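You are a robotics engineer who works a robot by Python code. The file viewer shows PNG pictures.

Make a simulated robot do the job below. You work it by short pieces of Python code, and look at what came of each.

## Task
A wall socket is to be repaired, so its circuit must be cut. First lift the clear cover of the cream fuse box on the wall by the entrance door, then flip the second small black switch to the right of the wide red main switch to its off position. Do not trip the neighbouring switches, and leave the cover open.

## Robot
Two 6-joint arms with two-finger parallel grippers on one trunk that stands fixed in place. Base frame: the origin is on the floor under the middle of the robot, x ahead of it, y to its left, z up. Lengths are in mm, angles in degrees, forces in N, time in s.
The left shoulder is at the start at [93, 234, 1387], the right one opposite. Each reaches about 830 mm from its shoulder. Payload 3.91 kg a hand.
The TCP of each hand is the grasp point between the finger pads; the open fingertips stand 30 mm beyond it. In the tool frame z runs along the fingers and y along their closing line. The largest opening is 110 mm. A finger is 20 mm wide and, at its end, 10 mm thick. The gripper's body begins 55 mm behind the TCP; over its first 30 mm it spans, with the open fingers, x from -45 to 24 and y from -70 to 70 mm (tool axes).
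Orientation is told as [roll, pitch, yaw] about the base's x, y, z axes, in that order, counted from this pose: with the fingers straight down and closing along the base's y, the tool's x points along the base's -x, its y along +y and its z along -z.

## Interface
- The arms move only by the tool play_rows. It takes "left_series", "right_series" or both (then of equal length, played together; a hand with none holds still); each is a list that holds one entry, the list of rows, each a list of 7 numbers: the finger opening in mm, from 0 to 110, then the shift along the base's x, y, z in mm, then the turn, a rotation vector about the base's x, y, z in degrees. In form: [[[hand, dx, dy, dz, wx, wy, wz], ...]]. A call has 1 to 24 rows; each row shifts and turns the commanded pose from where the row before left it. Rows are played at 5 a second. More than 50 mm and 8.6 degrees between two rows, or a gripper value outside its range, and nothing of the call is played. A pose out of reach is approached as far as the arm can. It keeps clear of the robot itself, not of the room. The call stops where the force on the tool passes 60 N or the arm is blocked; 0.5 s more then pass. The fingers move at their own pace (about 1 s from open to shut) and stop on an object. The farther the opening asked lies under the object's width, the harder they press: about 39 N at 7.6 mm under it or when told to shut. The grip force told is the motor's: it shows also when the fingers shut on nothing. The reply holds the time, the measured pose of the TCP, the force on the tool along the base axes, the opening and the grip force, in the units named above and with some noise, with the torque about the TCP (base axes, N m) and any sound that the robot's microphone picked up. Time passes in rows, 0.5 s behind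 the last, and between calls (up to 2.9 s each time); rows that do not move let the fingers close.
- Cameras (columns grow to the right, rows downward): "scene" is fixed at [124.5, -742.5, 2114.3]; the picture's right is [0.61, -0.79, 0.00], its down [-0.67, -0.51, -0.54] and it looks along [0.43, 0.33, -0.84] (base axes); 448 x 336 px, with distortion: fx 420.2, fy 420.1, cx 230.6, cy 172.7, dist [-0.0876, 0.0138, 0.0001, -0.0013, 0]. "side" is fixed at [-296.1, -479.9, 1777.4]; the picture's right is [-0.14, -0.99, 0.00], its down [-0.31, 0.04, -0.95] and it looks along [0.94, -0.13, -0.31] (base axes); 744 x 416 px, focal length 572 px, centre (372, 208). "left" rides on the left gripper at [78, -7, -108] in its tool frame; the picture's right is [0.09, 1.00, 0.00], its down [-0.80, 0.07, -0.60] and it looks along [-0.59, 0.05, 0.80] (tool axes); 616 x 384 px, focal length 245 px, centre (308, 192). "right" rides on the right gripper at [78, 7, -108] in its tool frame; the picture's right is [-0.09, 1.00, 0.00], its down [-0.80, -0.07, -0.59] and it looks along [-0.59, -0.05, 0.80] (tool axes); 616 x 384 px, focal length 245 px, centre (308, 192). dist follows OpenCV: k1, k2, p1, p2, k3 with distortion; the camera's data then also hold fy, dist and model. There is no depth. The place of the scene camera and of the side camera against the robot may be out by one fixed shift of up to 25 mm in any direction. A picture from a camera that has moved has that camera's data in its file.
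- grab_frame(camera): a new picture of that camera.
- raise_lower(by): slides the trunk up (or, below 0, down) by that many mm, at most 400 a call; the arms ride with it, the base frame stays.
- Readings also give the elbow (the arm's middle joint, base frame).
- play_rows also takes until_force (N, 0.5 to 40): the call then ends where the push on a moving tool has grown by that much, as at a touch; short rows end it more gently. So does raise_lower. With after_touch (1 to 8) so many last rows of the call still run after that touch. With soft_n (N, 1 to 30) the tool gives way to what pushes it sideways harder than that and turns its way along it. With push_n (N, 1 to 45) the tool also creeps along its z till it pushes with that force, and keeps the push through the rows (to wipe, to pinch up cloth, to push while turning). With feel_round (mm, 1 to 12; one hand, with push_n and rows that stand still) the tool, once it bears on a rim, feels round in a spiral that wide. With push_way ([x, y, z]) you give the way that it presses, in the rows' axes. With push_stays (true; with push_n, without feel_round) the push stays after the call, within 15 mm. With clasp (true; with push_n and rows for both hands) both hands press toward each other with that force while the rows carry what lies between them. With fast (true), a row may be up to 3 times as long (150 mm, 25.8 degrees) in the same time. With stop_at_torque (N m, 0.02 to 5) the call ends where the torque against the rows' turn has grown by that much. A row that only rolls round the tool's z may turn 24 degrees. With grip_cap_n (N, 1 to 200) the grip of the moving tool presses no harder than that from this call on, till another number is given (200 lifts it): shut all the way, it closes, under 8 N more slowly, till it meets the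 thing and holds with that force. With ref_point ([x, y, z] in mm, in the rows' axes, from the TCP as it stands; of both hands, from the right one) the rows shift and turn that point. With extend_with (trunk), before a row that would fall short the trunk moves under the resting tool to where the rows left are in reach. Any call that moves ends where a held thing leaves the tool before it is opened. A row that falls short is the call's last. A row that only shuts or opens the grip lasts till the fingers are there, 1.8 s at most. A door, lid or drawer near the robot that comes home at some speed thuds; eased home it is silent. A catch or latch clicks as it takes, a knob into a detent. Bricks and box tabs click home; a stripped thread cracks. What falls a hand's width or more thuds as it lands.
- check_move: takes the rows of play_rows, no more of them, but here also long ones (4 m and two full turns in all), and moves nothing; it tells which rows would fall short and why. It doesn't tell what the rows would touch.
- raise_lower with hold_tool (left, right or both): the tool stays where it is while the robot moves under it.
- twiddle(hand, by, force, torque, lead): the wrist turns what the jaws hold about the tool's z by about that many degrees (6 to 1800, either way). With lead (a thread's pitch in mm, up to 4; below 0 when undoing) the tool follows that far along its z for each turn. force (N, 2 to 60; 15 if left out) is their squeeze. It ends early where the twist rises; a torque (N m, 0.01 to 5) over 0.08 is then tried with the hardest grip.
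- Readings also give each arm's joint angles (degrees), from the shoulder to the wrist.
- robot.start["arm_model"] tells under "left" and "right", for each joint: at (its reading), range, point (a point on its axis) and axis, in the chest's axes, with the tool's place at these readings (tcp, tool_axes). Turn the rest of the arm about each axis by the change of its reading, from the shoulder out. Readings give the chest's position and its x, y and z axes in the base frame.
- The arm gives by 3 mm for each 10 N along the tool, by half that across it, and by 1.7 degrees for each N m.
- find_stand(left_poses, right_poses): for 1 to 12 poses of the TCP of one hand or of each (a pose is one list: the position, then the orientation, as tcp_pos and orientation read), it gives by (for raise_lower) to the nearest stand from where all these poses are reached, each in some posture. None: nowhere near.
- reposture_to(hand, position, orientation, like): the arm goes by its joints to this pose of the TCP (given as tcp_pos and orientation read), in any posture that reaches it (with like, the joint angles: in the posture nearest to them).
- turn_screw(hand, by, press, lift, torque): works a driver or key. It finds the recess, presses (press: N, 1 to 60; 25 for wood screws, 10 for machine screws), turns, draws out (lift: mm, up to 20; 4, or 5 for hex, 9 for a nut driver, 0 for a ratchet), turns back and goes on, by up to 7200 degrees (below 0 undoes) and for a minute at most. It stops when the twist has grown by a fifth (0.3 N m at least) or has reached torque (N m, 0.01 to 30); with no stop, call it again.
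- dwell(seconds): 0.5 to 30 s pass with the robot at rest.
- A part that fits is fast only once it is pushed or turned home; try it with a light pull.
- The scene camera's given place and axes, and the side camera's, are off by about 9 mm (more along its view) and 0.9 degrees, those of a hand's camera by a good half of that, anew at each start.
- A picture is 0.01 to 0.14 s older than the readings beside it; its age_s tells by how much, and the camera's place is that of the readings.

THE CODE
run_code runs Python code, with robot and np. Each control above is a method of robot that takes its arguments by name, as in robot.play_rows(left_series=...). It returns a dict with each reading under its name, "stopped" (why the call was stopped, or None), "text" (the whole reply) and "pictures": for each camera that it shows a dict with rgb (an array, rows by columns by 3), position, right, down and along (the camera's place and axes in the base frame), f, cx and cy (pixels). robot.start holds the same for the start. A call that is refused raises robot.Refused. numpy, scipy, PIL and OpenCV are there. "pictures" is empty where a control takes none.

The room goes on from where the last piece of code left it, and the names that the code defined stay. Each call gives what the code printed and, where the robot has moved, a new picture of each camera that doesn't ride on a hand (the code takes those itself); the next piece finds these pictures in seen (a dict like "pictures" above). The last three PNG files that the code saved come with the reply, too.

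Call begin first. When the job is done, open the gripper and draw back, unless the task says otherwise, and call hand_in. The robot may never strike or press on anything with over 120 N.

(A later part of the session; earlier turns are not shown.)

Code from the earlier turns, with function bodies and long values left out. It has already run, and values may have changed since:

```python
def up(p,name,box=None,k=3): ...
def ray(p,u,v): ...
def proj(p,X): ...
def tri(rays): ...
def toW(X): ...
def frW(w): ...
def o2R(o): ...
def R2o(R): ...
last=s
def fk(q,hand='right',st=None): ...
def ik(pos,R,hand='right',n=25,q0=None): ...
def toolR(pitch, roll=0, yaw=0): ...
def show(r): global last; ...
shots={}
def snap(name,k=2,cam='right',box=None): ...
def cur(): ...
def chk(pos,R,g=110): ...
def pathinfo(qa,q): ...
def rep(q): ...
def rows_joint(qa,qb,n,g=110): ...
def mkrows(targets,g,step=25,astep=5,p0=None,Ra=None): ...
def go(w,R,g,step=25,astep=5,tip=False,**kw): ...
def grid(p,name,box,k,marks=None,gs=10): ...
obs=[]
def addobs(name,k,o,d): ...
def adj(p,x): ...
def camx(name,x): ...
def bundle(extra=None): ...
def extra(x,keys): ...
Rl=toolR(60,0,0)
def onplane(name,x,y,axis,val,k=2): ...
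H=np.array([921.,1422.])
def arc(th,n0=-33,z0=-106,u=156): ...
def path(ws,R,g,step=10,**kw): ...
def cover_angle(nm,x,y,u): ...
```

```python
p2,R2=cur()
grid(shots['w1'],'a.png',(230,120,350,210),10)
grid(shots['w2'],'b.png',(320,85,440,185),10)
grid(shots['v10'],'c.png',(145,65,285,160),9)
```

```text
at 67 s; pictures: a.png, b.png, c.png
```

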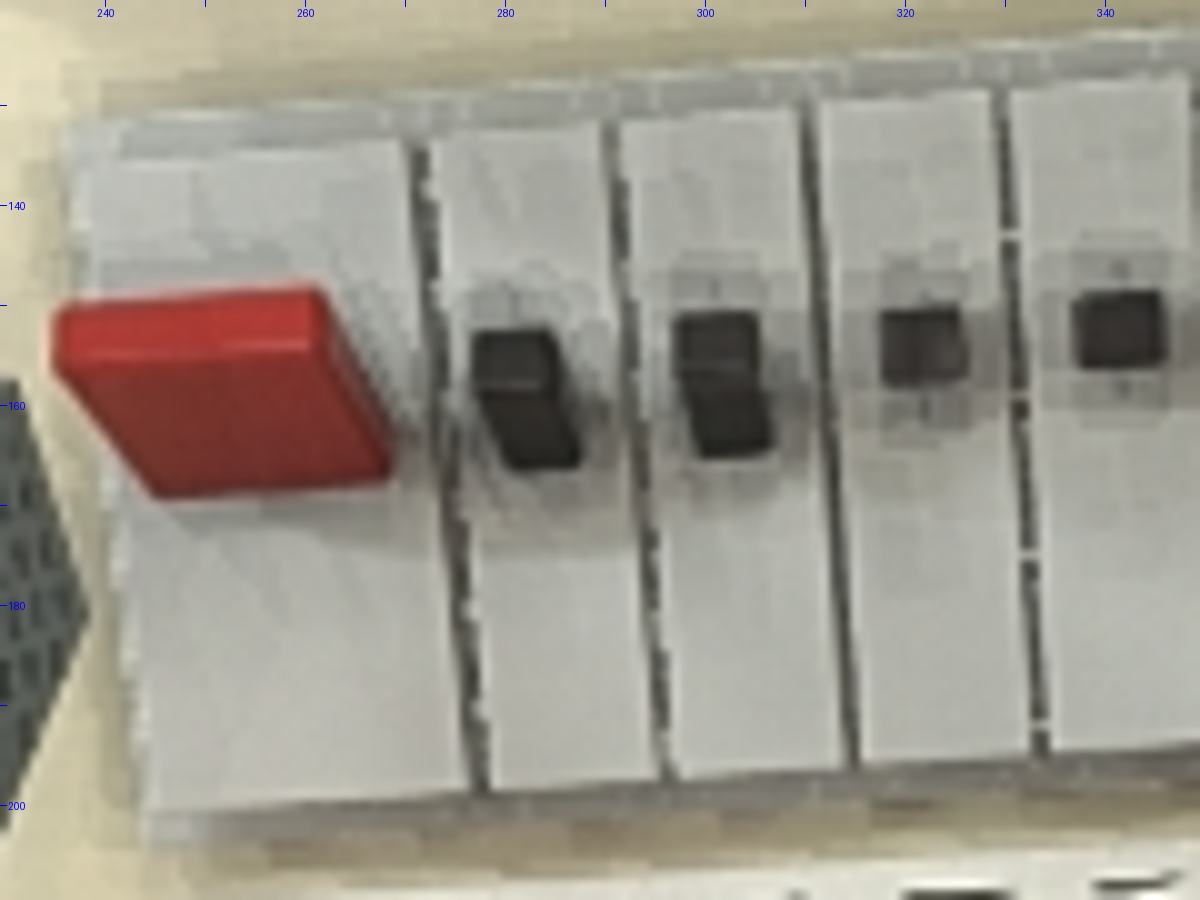

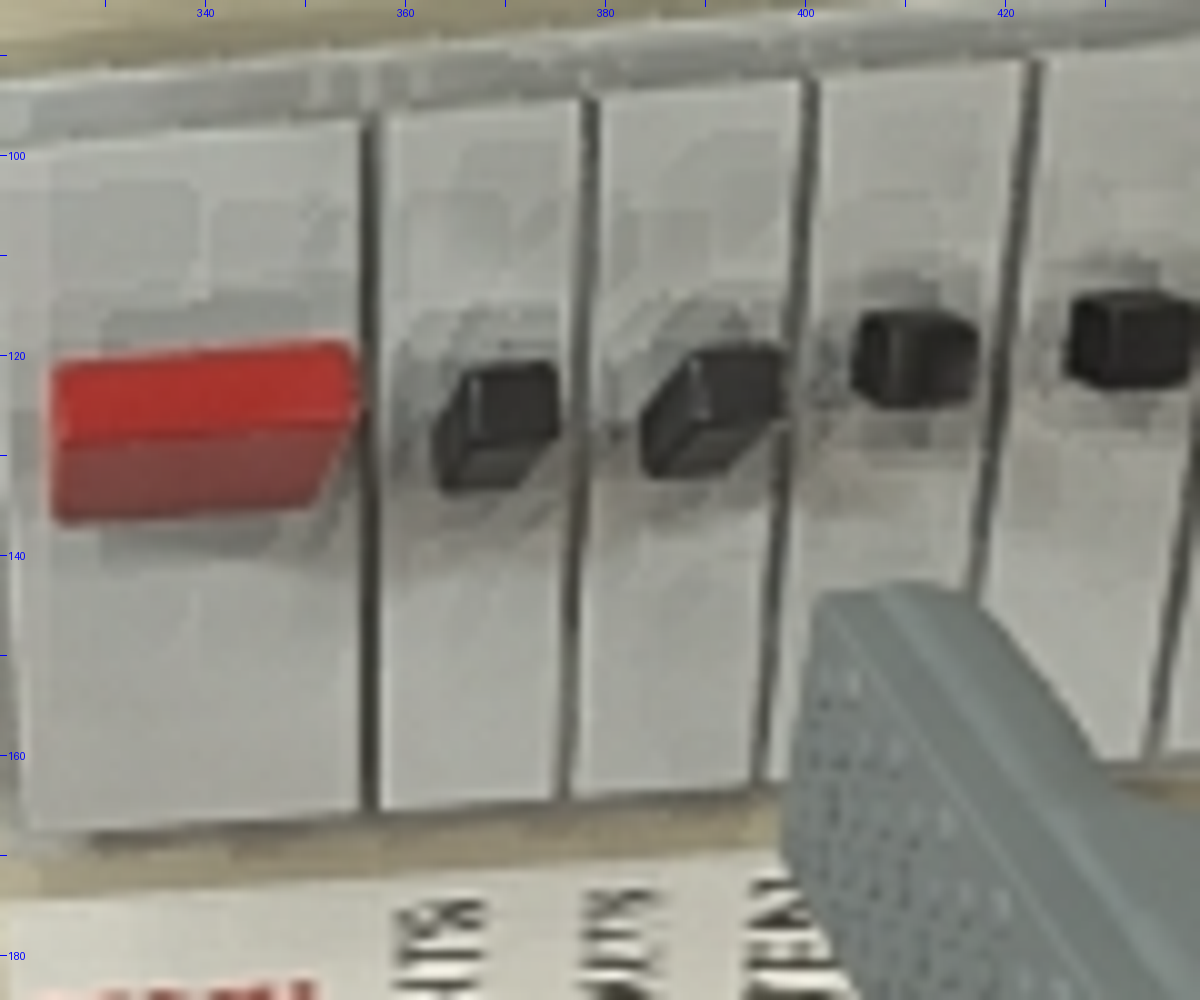

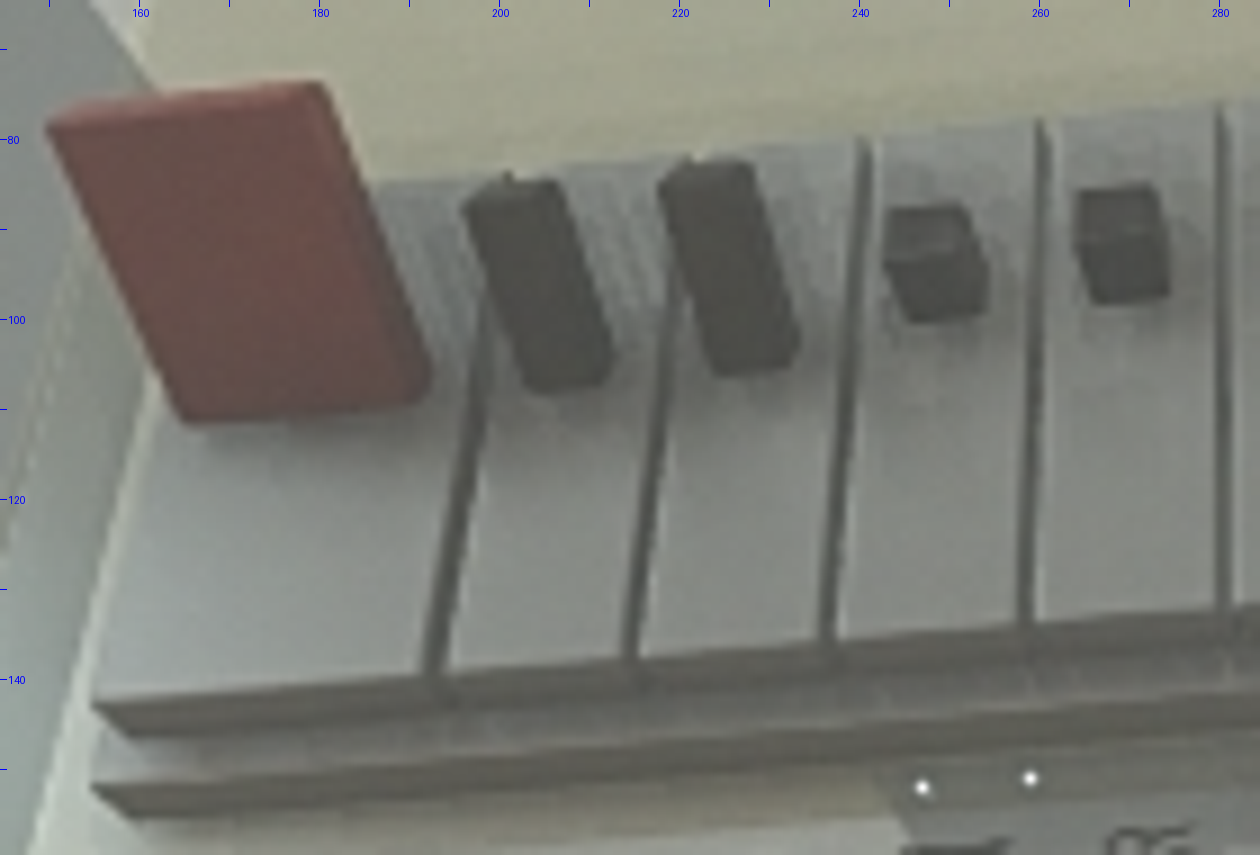

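```python
addobs('w1',10,(230,120),dict(s2top=(716,311),s2low=(720,367),s2base=(735,459),s1top=(512,329),s1low=(516,385),s1base=(543,468),s3top=(920,308),s3low=(925,362),t12=(610,121),t23=(806,104),b12=(668,780),b23=(851,767),b01=(479,793),redTL=(56,305),redTR=(320,287)))
addobs('w2',10,(320,85),dict(s2top=(741,344),s2low=(746,425),s2base=(686,477),s1top=(512,363),s1low=(517,446),s1base=(478,492),s3top=(932,315),s3low=(932,395),t12=(590,98),t23=(810,79),b12=(565,797),b23=(759,786),b01=(370,813),redTL=(54,363),redTR=(350,341)))
addobs('v10',9,(145,65),dict(s2top=(712,161),s2low=(700,183),s2base=(752,375),s1top=(520,179),s1low=(506,203),s1base=(565,392),s3top=(925,204),s3low=(923,253),t23=(863,137),b12=(630,660),b23=(827,643),b01=(432,678),redTR=(322,80)))
CX,Q=bundle(extra)
for k in sorted(Q):
    if k[0] in 'stbr': print(k,toW(Q[k]))
for k in ('s2top','s2low','s2base','s1top','s3top','b12','b23','t23'):
    X,e=tri([ray(adj(shots[n],CX[:6]),u,v) for n,kk,u,v in obs if kk==k and n in('w1','w2','v10')]);print(k,toW(X),e)
# finger corners in the tool frame
c=adj(shots['w2'],CX[:6])
for nm,(x,y) in dict(padtop=(817,597),padlow=(782,838),outer=(945,585)).items():
    o,d=ray(c,x/10+320,y/10+85);o=R2.T@(o-p2);d=R2.T@d
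    print(nm,[ (o+d*(z-o[2])/d[2]) for z in (30,27)])
```

```text
cam [-5.11, -0.54, -8.3, -0.27, -0.14, -0.07, -5.22, 25.1, 1.17, 0.21, 0.19, -0.19, 2.88, 9.49, 13.08, 0.18, 0.8, -0.17] rms 0.6870673967028632
b01 [  58.1  913.5 1341. ]
b12 [  76.6  913.2 1341.1]
b23 [  94.6  913.  1341. ]
boxBL [  -0.4  930.  1251.8]
boxTL [   1.4  927.  1487.6]
boxTR [ 315.7  924.9 1487.5]
redTL [  30.   889.5 1389.8]
redTR [  53.   890.1 1389.6]
s1base [  67.5  911.8 1371.6]
s1low [  67.8  896.7 1379.5]
s1top [  67.6  899.  1385.1]
s2base [  85.7  911.7 1371.4]
s2low [  86.   896.4 1379.5]
s2top [  85.7  898.8 1385. ]
s3low [ 103.9  905.5 1378.4]
s3top [ 103.6  905.7 1384.4]
t12 [  76.4  912.2 1403.3]
t23 [  94.7  912.8 1403.3]
tabL [ 118.   866.2 1294.5]
tabR [ 197.9  865.4 1294.3]
s2top [  85.8  899.  1385.1] [0.2, 0.2, 0.3]
s2low [  86.   896.4 1379.7] [0.6, 0.4, 0.2]
s2base [  85.7  911.7 1371.4] [0.1, 0.1, 0.1]
s1top [  67.6  899.  1385. ] [0.2, 0.2, 0.2]
s3top [ 103.6  905.7 1384.4] [0.5, 0.4, 0.3]
b12 [  76.6  913.5 1341.1] [0.1, 0.3, 0.3]
b23 [  94.5  913.3 1341.1] [0.1, 0.2, 0.2]
t23 [  94.3  913.4 1403.3] [0.6, 0.1, 0.7]
padtop [array([ 9.1, 55.7, 30. ]), array([10.6, 54.6, 27. ])]
padlow [array([-8.9, 55.8, 30. ]), array([-7. , 54.7, 27. ])]
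outer [array([ 9.2, 63.6, 30. ]), array([10.8, 62.4, 27. ])]
at 67 s; pictures: none, as the robot has not moved
```

```python
Rs=toolR(6)
def finger():
    p,R=cur();return toW(p+R@[0,last['right_gripper_width']/2+4.7,30])
go([26.6,875,1400],Rs,110,tip=True,step=6,astep=2,until_force=3)
show(robot.dwell(seconds=.5));print('finger',finger())
go([26.6,903,1400],Rs,110,tip=True,step=3,astep=2,until_force=3)
show(robot.dwell(seconds=.5));print('finger',finger())
snap('w3');grid(shots['w3'],'a.png',(340,110,480,220),8)
up(robot.grab_frame(camera='side')['pictures']['side'],'b.png',(290,160,520,330),5)
```

```text
t 68.6 stopped None
 tcpW [  28.5  847.9 1395.5] tipW [  28.5  877.7 1398.7] z [-0.0, 0.994, 0.108] x [0.002, -0.108, 0.994]
 F_W [-0.8 -0.6  0.2] M [0.02, 0.02, -0.01] w 109.5 gf 0.0 q [21.9, 65.0, 0.0, 102.9, -12.6, -63.2, -115.6]
  | right joints allow a turn about the tool's z of: [280.0, -50.0]
t 69.1 stopped None
 tcpW [  28.3  847.6 1395.3] tipW [  28.3  877.4 1398.5] z [-0.0, 0.994, 0.106] x [0.002, -0.106, 0.994]
 F_W [-1.  -1.3  1.1] M [0.05, 0.0, 0.02] w 109.5 gf 0.0 q [21.8, 65.0, 0.0, 102.9, -12.7, -63.2, -115.5]
finger [  87.8  877.5 1398.4]
t 71.5 stopped None
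 tcpW [  26.1  872.3 1395.3] tipW [  26.   902.2 1398.2] z [-0.0, 0.995, 0.098] x [0.003, -0.098, 0.995]
 F_W [-0.6  0.9  0. ] M [-0.01, -0.02, -0.02] w 109.5 gf 0.1 q [25.4, 63.2, 0.0, 96.8, -12.2, -59.0, -118.1]
  | right joints allow a turn about the tool's z of: [290.0, -50.0]
t 72.0 stopped None
 tcpW [  26.3  872.2 1395.2] tipW [  26.2  902.1 1398.2] z [-0.002, 0.995, 0.099] x [0.003, -0.099, 0.995]
 F_W [ 0.6 -0.7 -0.1] M [0.01, -0.02, -0.02] w 109.5 gf 0.0 q [25.3, 63.2, 0.0, 96.8, -12.2, -59.1, -118.1]
finger [  85.6  902.2 1398. ]
at 72 s; pictures: scene, side, w3.png, a.png, b.png
```

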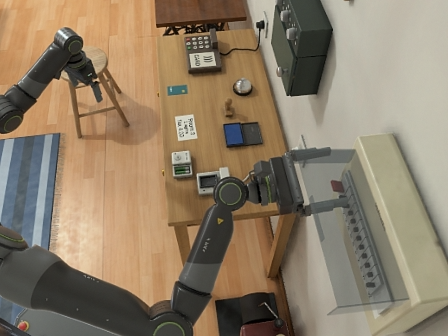

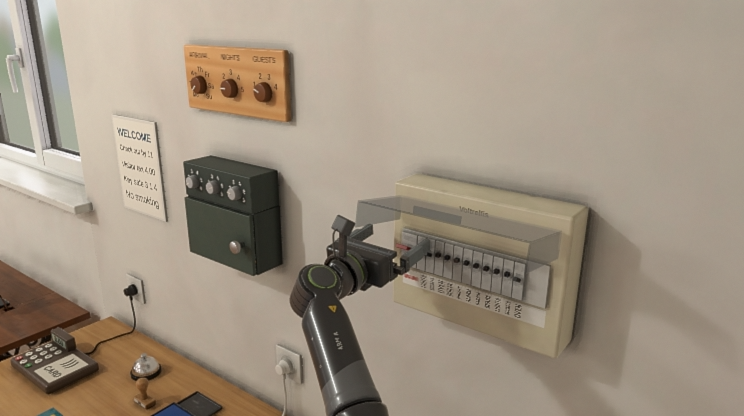

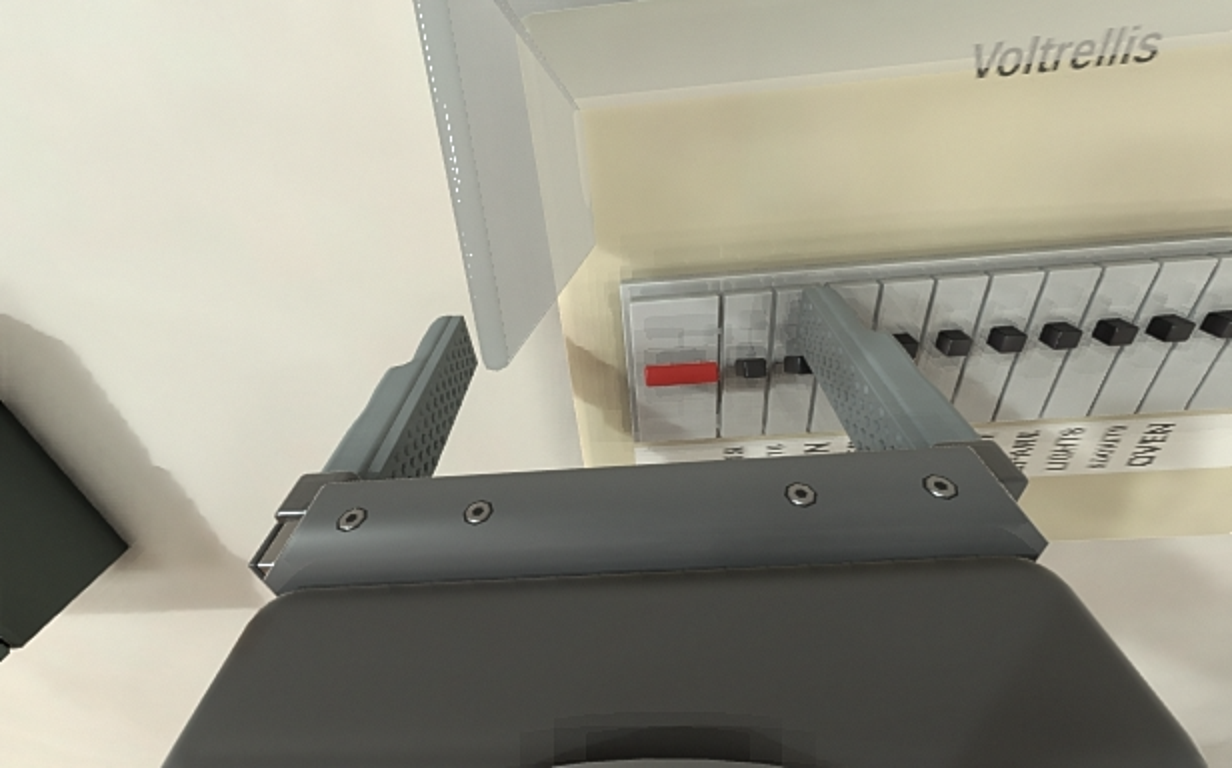

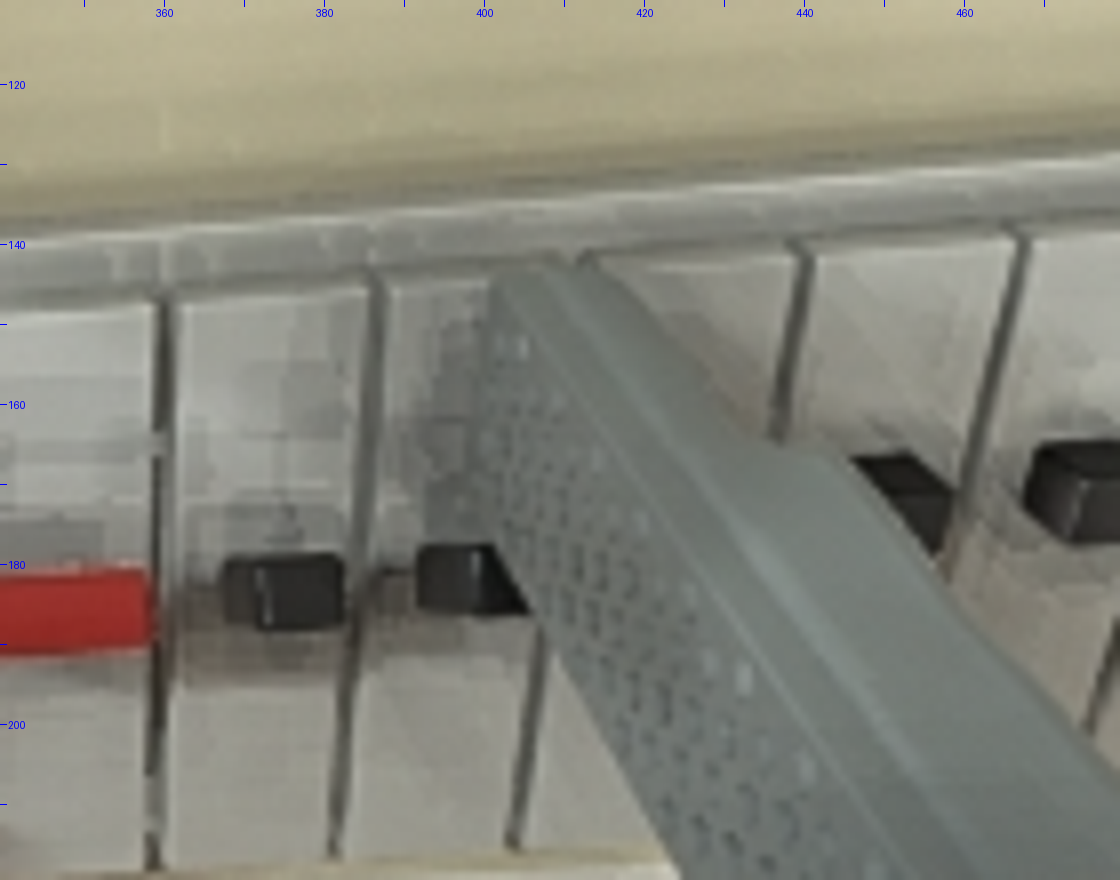

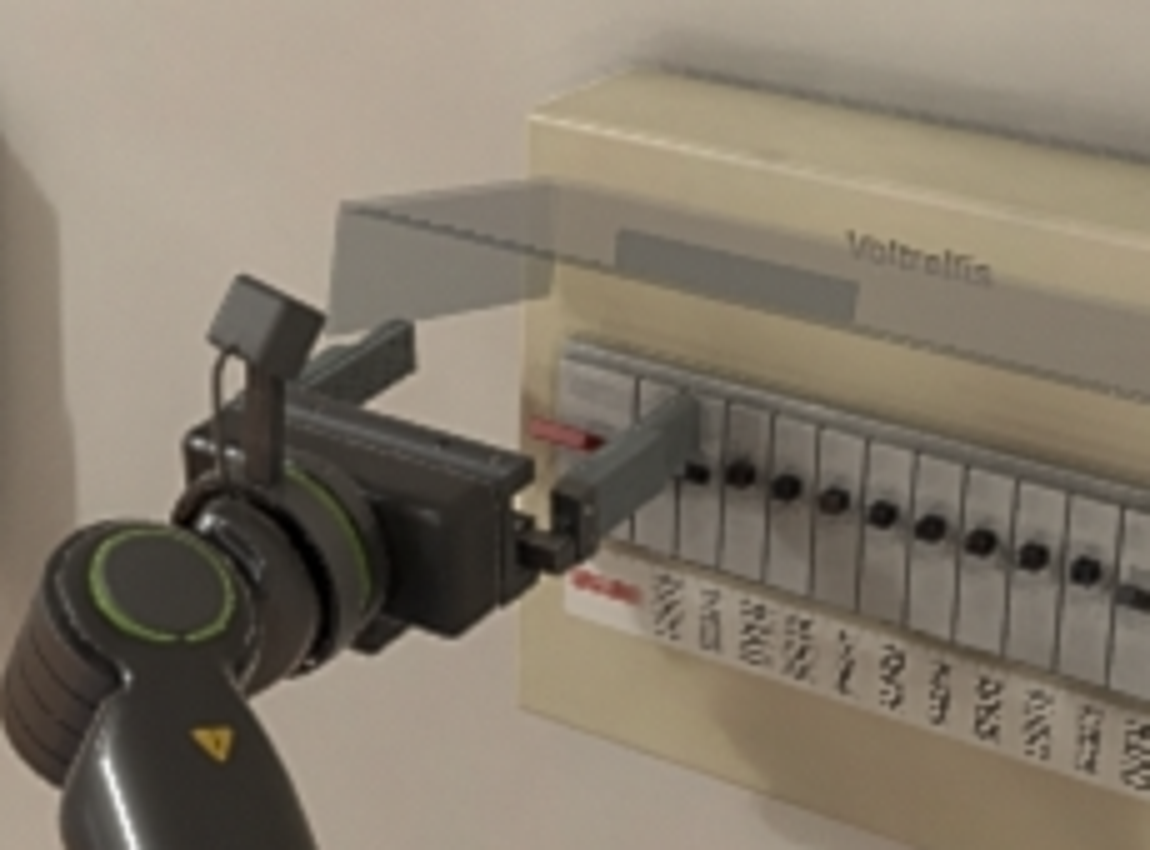

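```python
def rel(ds,g=110,**kw):
    rows=[[g]+frW(d).tolist()+[0,0,0] for d in ds]
    r=robot.play_rows(right_series=[rows],**kw);show(r);print('finger',finger());return r
rel([(0.2,1.5,0),(0.2,1.5,0)],until_force=3)
rel([(0,0,-1.7)]*2+[(0,-0.7,-1.5)]*3+[(0,-0.2,-1.5)]*4,until_force=15)
show(robot.dwell(seconds=.6));print('finger',finger())
snap('w4');grid(shots['w4'],'a.png',(340,110,480,220),8)
up(robot.grab_frame(camera='side')['pictures']['side'],'b.png',(370,210,470,300),9)
```

```text
t 72.9 stopped None
 tcpW [  26.7  876.3 1397.5] tipW [  26.7  906.2 1400.4] z [-0.002, 0.995, 0.098] x [0.003, -0.098, 0.995]
 F_W [ 1.3  0.1 -0.1] M [0.04, 0.02, 0.04] w 109.5 gf 0.1 q [25.8, 63.1, 0.0, 96.0, -12.1, -58.5, -118.4]
  | right joints allow a turn about the tool's z of: [290.0, -50.0]
finger [  86.1  906.3 1400.2]
t 75.1 stopped None
 tcpW [  26.1  873.7 1383.7] tipW [  26.1  903.5 1386.6] z [-0.002, 0.995, 0.098] x [0.004, -0.098, 0.995]
 F_W [-0.6 -0.1 -1.5] M [0.03, 0.0, 0.01] w 109.5 gf 0.1 q [24.1, 62.3, 0.0, 96.6, -13.9, -58.2, -116.9]
  | right joints allow a turn about the tool's z of: [290.0, -50.0]
  | heard: click
finger [  85.5  903.7 1386.4]
t 75.7 stopped None
 tcpW [  27.1  872.1 1381.4] tipW [  27.   902.  1384.3] z [-0.004, 0.995, 0.098] x [0.003, -0.098, 0.995]
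 F_W [-0.2  0.2  0. ] M [0.04, -0.03, 0.05] w 109.5 gf 0.1 q [24.2, 62.1, 0.0, 96.5, -14.0, -58.1, -117.0]
finger [  86.4  902.2 1384.1]
at 76 s; pictures: scene, side, w4.png, a.png, b.png
```

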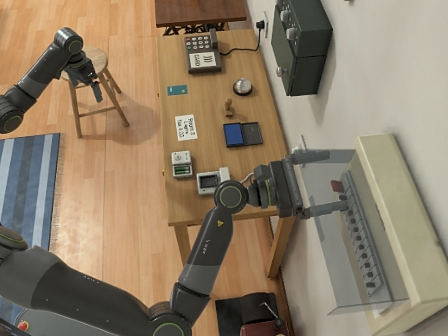

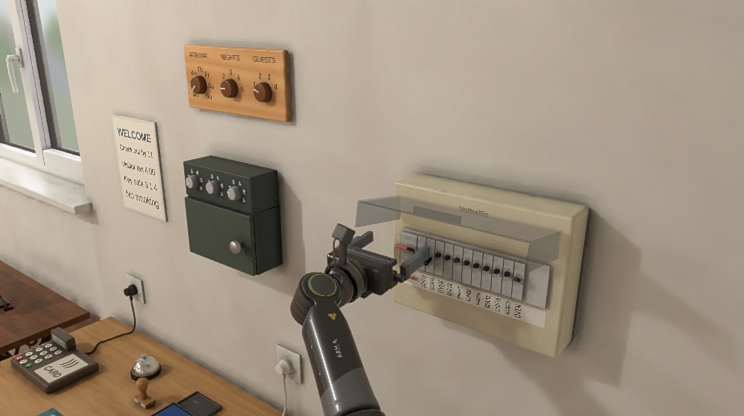

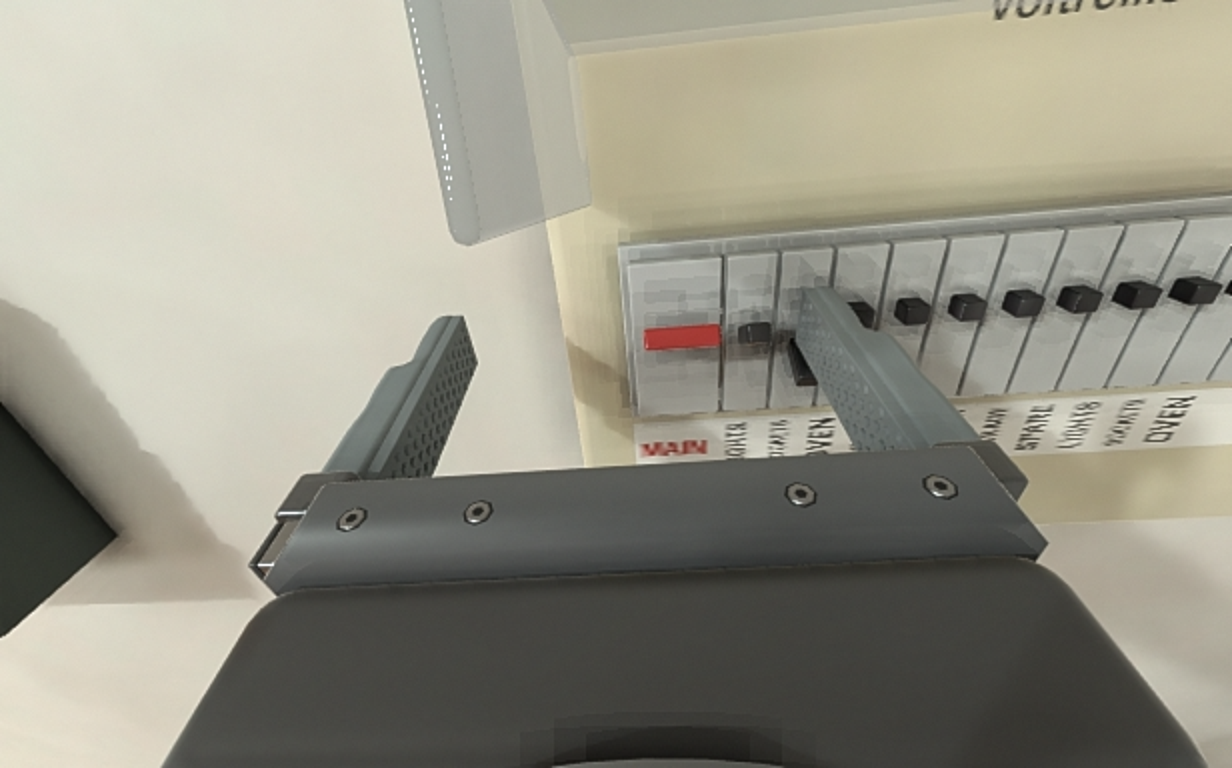

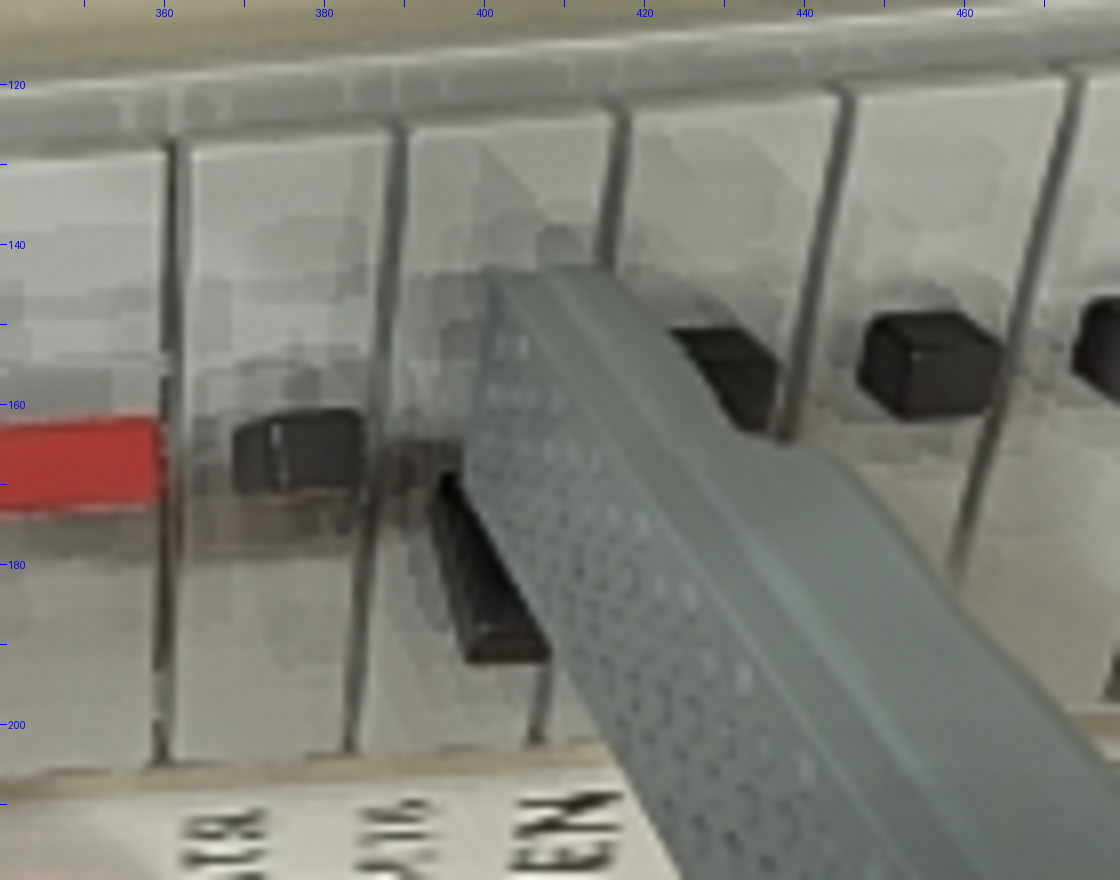

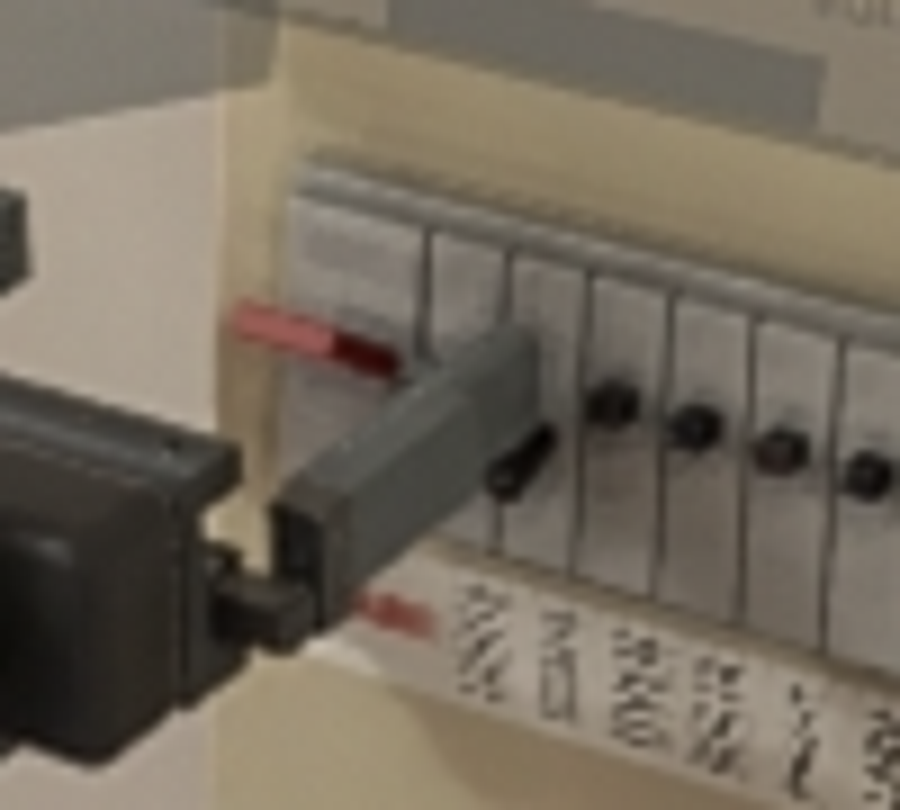

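```python
rel([(0,-4,0.5)]*3+[(0,-10,0)]*5,until_force=4)
go([95,820,1372],toolR(26),110,tip=True,step=12,astep=3,until_force=5)
show(robot.dwell(seconds=1))
snap('w5')
c=adj(shots['w5'],CX[:6])
m=proj(c,[Q[k] for k in('s1top','s1low','s3top','s3low','redTL','redTR','s2top','s2low')])
grid(shots['w5'],'a.png',(230,110,380,220),8,m)
```

```text
t 78.8 stopped None
 tcpW [  27.   811.3 1384.9] tipW [  27.1  841.1 1387.8] z [0.001, 0.995, 0.098] x [0.003, -0.098, 0.995]
 F_W [ 0.1 -0.1 -0.5] M [-0.01, -0.02, 0.02] w 109.5 gf 0.1 q [17.5, 66.2, 0.0, 110.9, -12.9, -69.3, -113.2]
  | right joints allow a turn about the tool's z of: [280.0, -50.0]
finger [  86.5  841.1 1387.7]
t 83.0 stopped None
 tcpW [  94.4  793.4 1360.4] tipW [  94.3  820.3 1373.7] z [-0.003, 0.896, 0.445] x [-0.004, -0.445, 0.896]
 F_W [-0.4 -0.4 -0.5] M [0.0, 0.04, 0.01] w 109.5 gf 0.0 q [-3.1, 71.8, 0.0, 108.2, -46.7, -62.8, -78.9]
  | right joints allow a turn about the tool's z of: [250.0, -90.0]
t 84.0 stopped None
 tcpW [  94.3  793.3 1360. ] tipW [  94.3  820.2 1373.3] z [-0.003, 0.896, 0.443] x [-0.004, -0.443, 0.896]
 F_W [ 0.1 -0.1  0.5] M [-0.03, -0.01, -0.01] w 109.5 gf 0.0 q [-3.1, 71.8, 0.0, 108.3, -46.7, -62.8, -79.0]
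at 84 s; pictures: scene, side, w5.png, a.png
```

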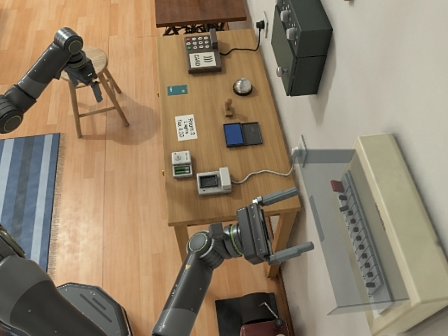

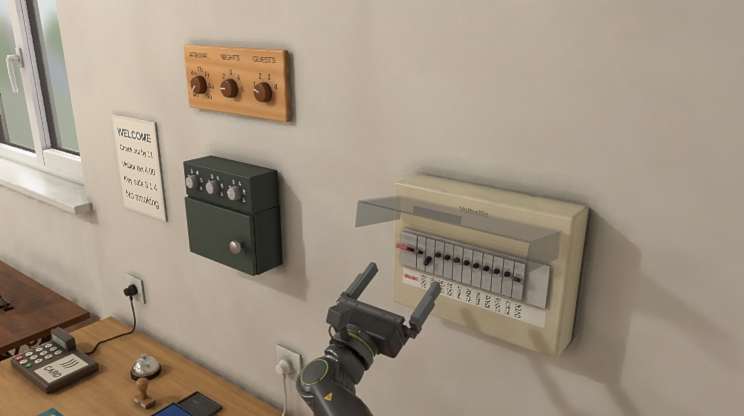

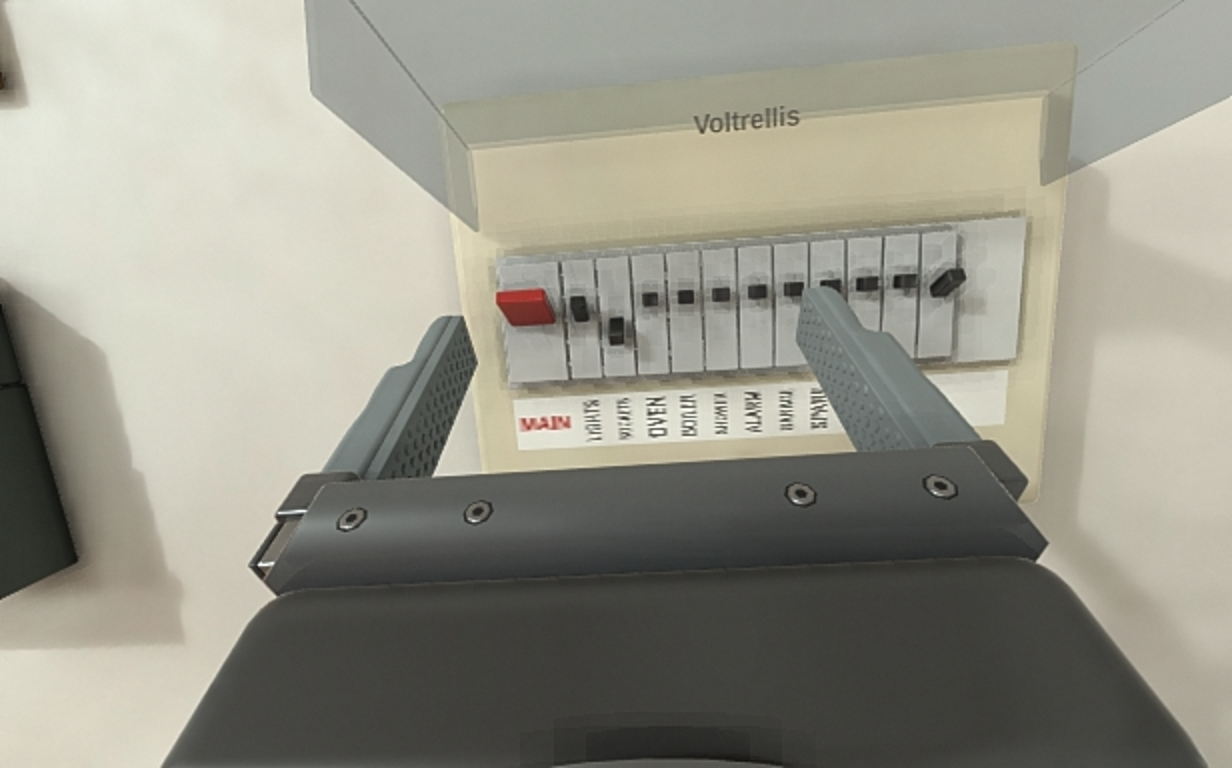

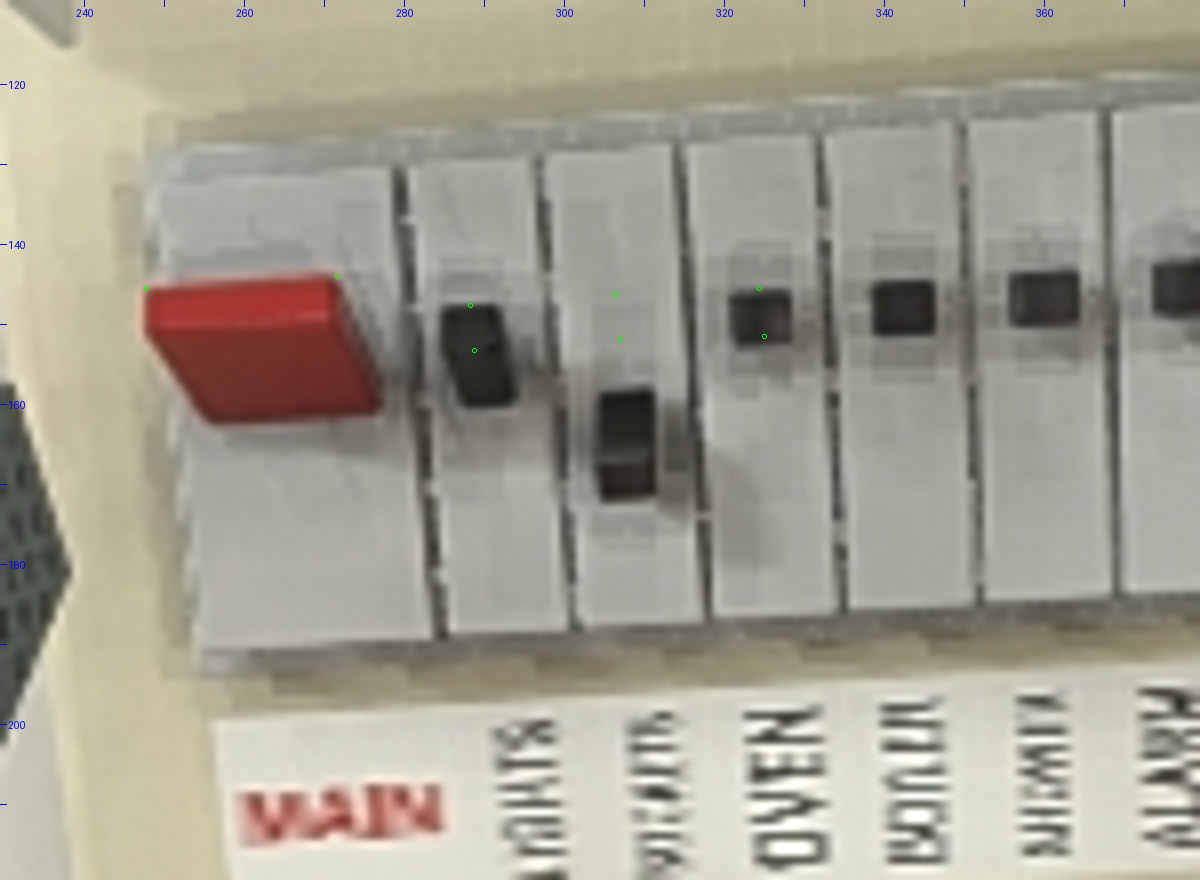

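```python
go([50,690,1310],toolR(32,0,8),110,tip=True,step=15,astep=3)
show(robot.dwell(seconds=8))
snap('w6')
sd=robot.grab_frame(camera='side')['pictures']['side'];up(sd,'b.png',(340,160,620,380),4)
print('lever tip now',onplane('w5',626/8+230,501/8+110,1,899,k=1))
```

```text
t 86.8 stopped None
 tcpW [  47.3  664.  1293.4] tipW [  50.8  689.3 1309.2] z [0.115, 0.843, 0.525] x [-0.072, -0.521, 0.851]
 F_W [-0.5  1.1  0.2] M [0.01, 0.03, -0.02] w 109.5 gf 0.1 q [-4.6, 38.5, 0.0, 122.9, -74.6, -64.7, -99.9]
  | right joints allow a turn about the tool's z of: [270.0, -70.0]
t 94.8 stopped None
 tcpW [  47.4  664.  1293.7] tipW [  50.8  689.3 1309.5] z [0.115, 0.843, 0.525] x [-0.072, -0.521, 0.851]
 F_W [ 0.1 -0.   0.4] M [0.01, 0.0, 0.01] w 109.5 gf 0.1 q [-4.6, 38.5, 0.0, 122.9, -74.6, -64.7, -99.8]
lever tip now [  85.1  899.  1359.4]
at 95 s; pictures: scene, side, w6.png, b.png
```

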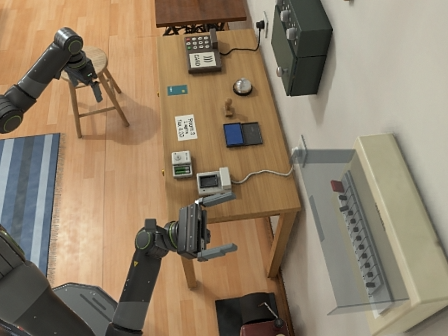

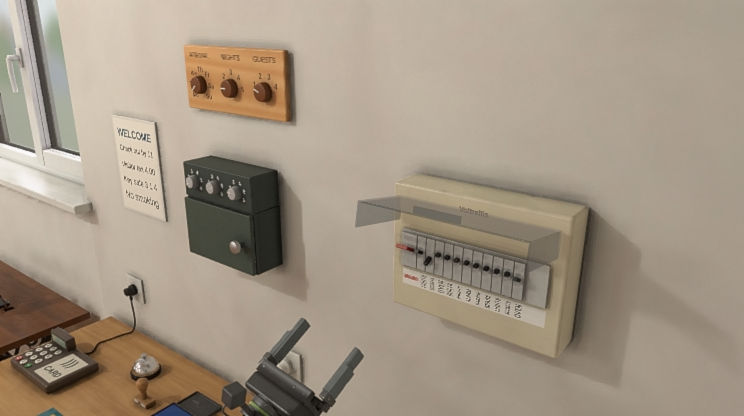

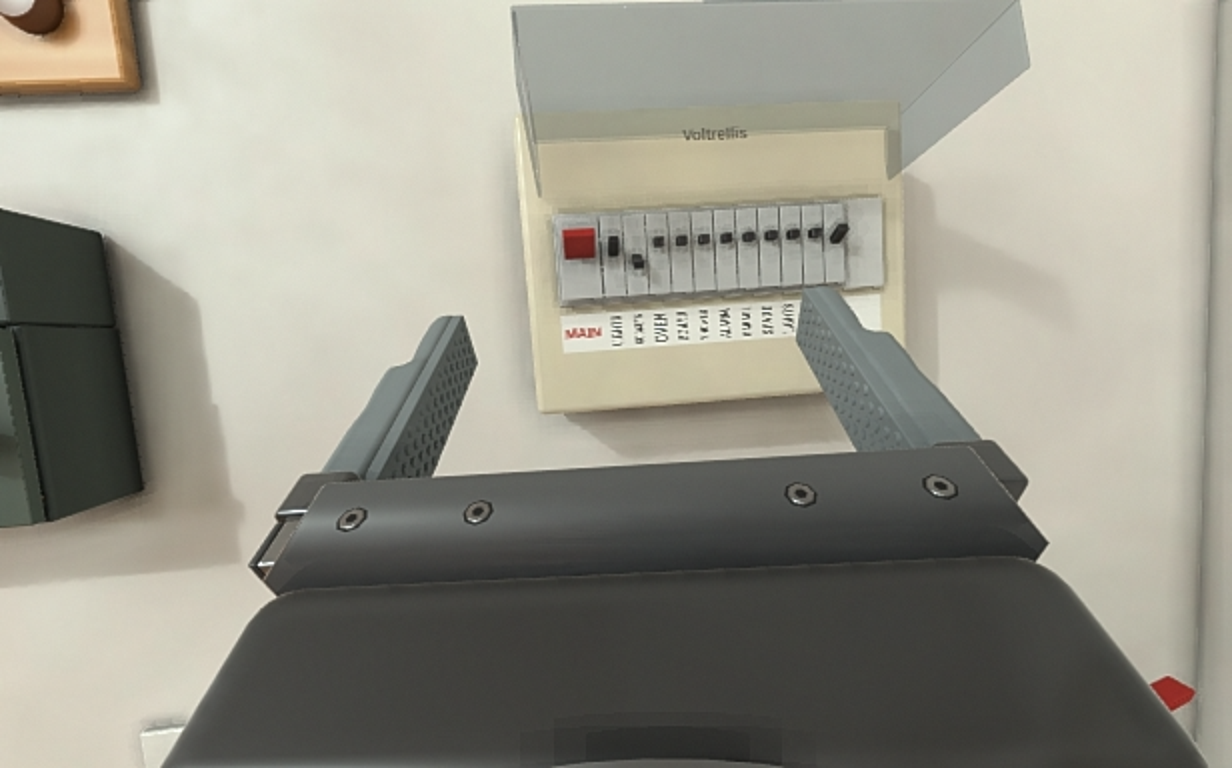

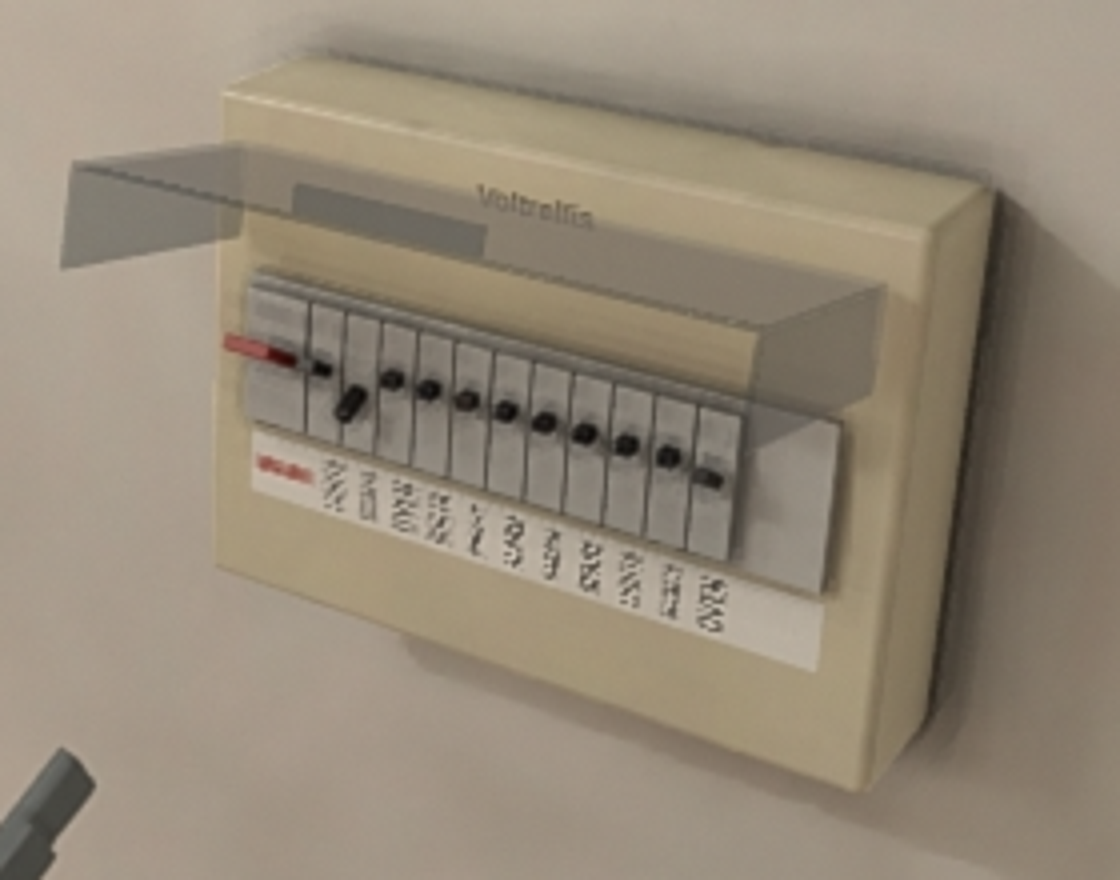

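Request:
hand_in()

```text
Handed in.
```

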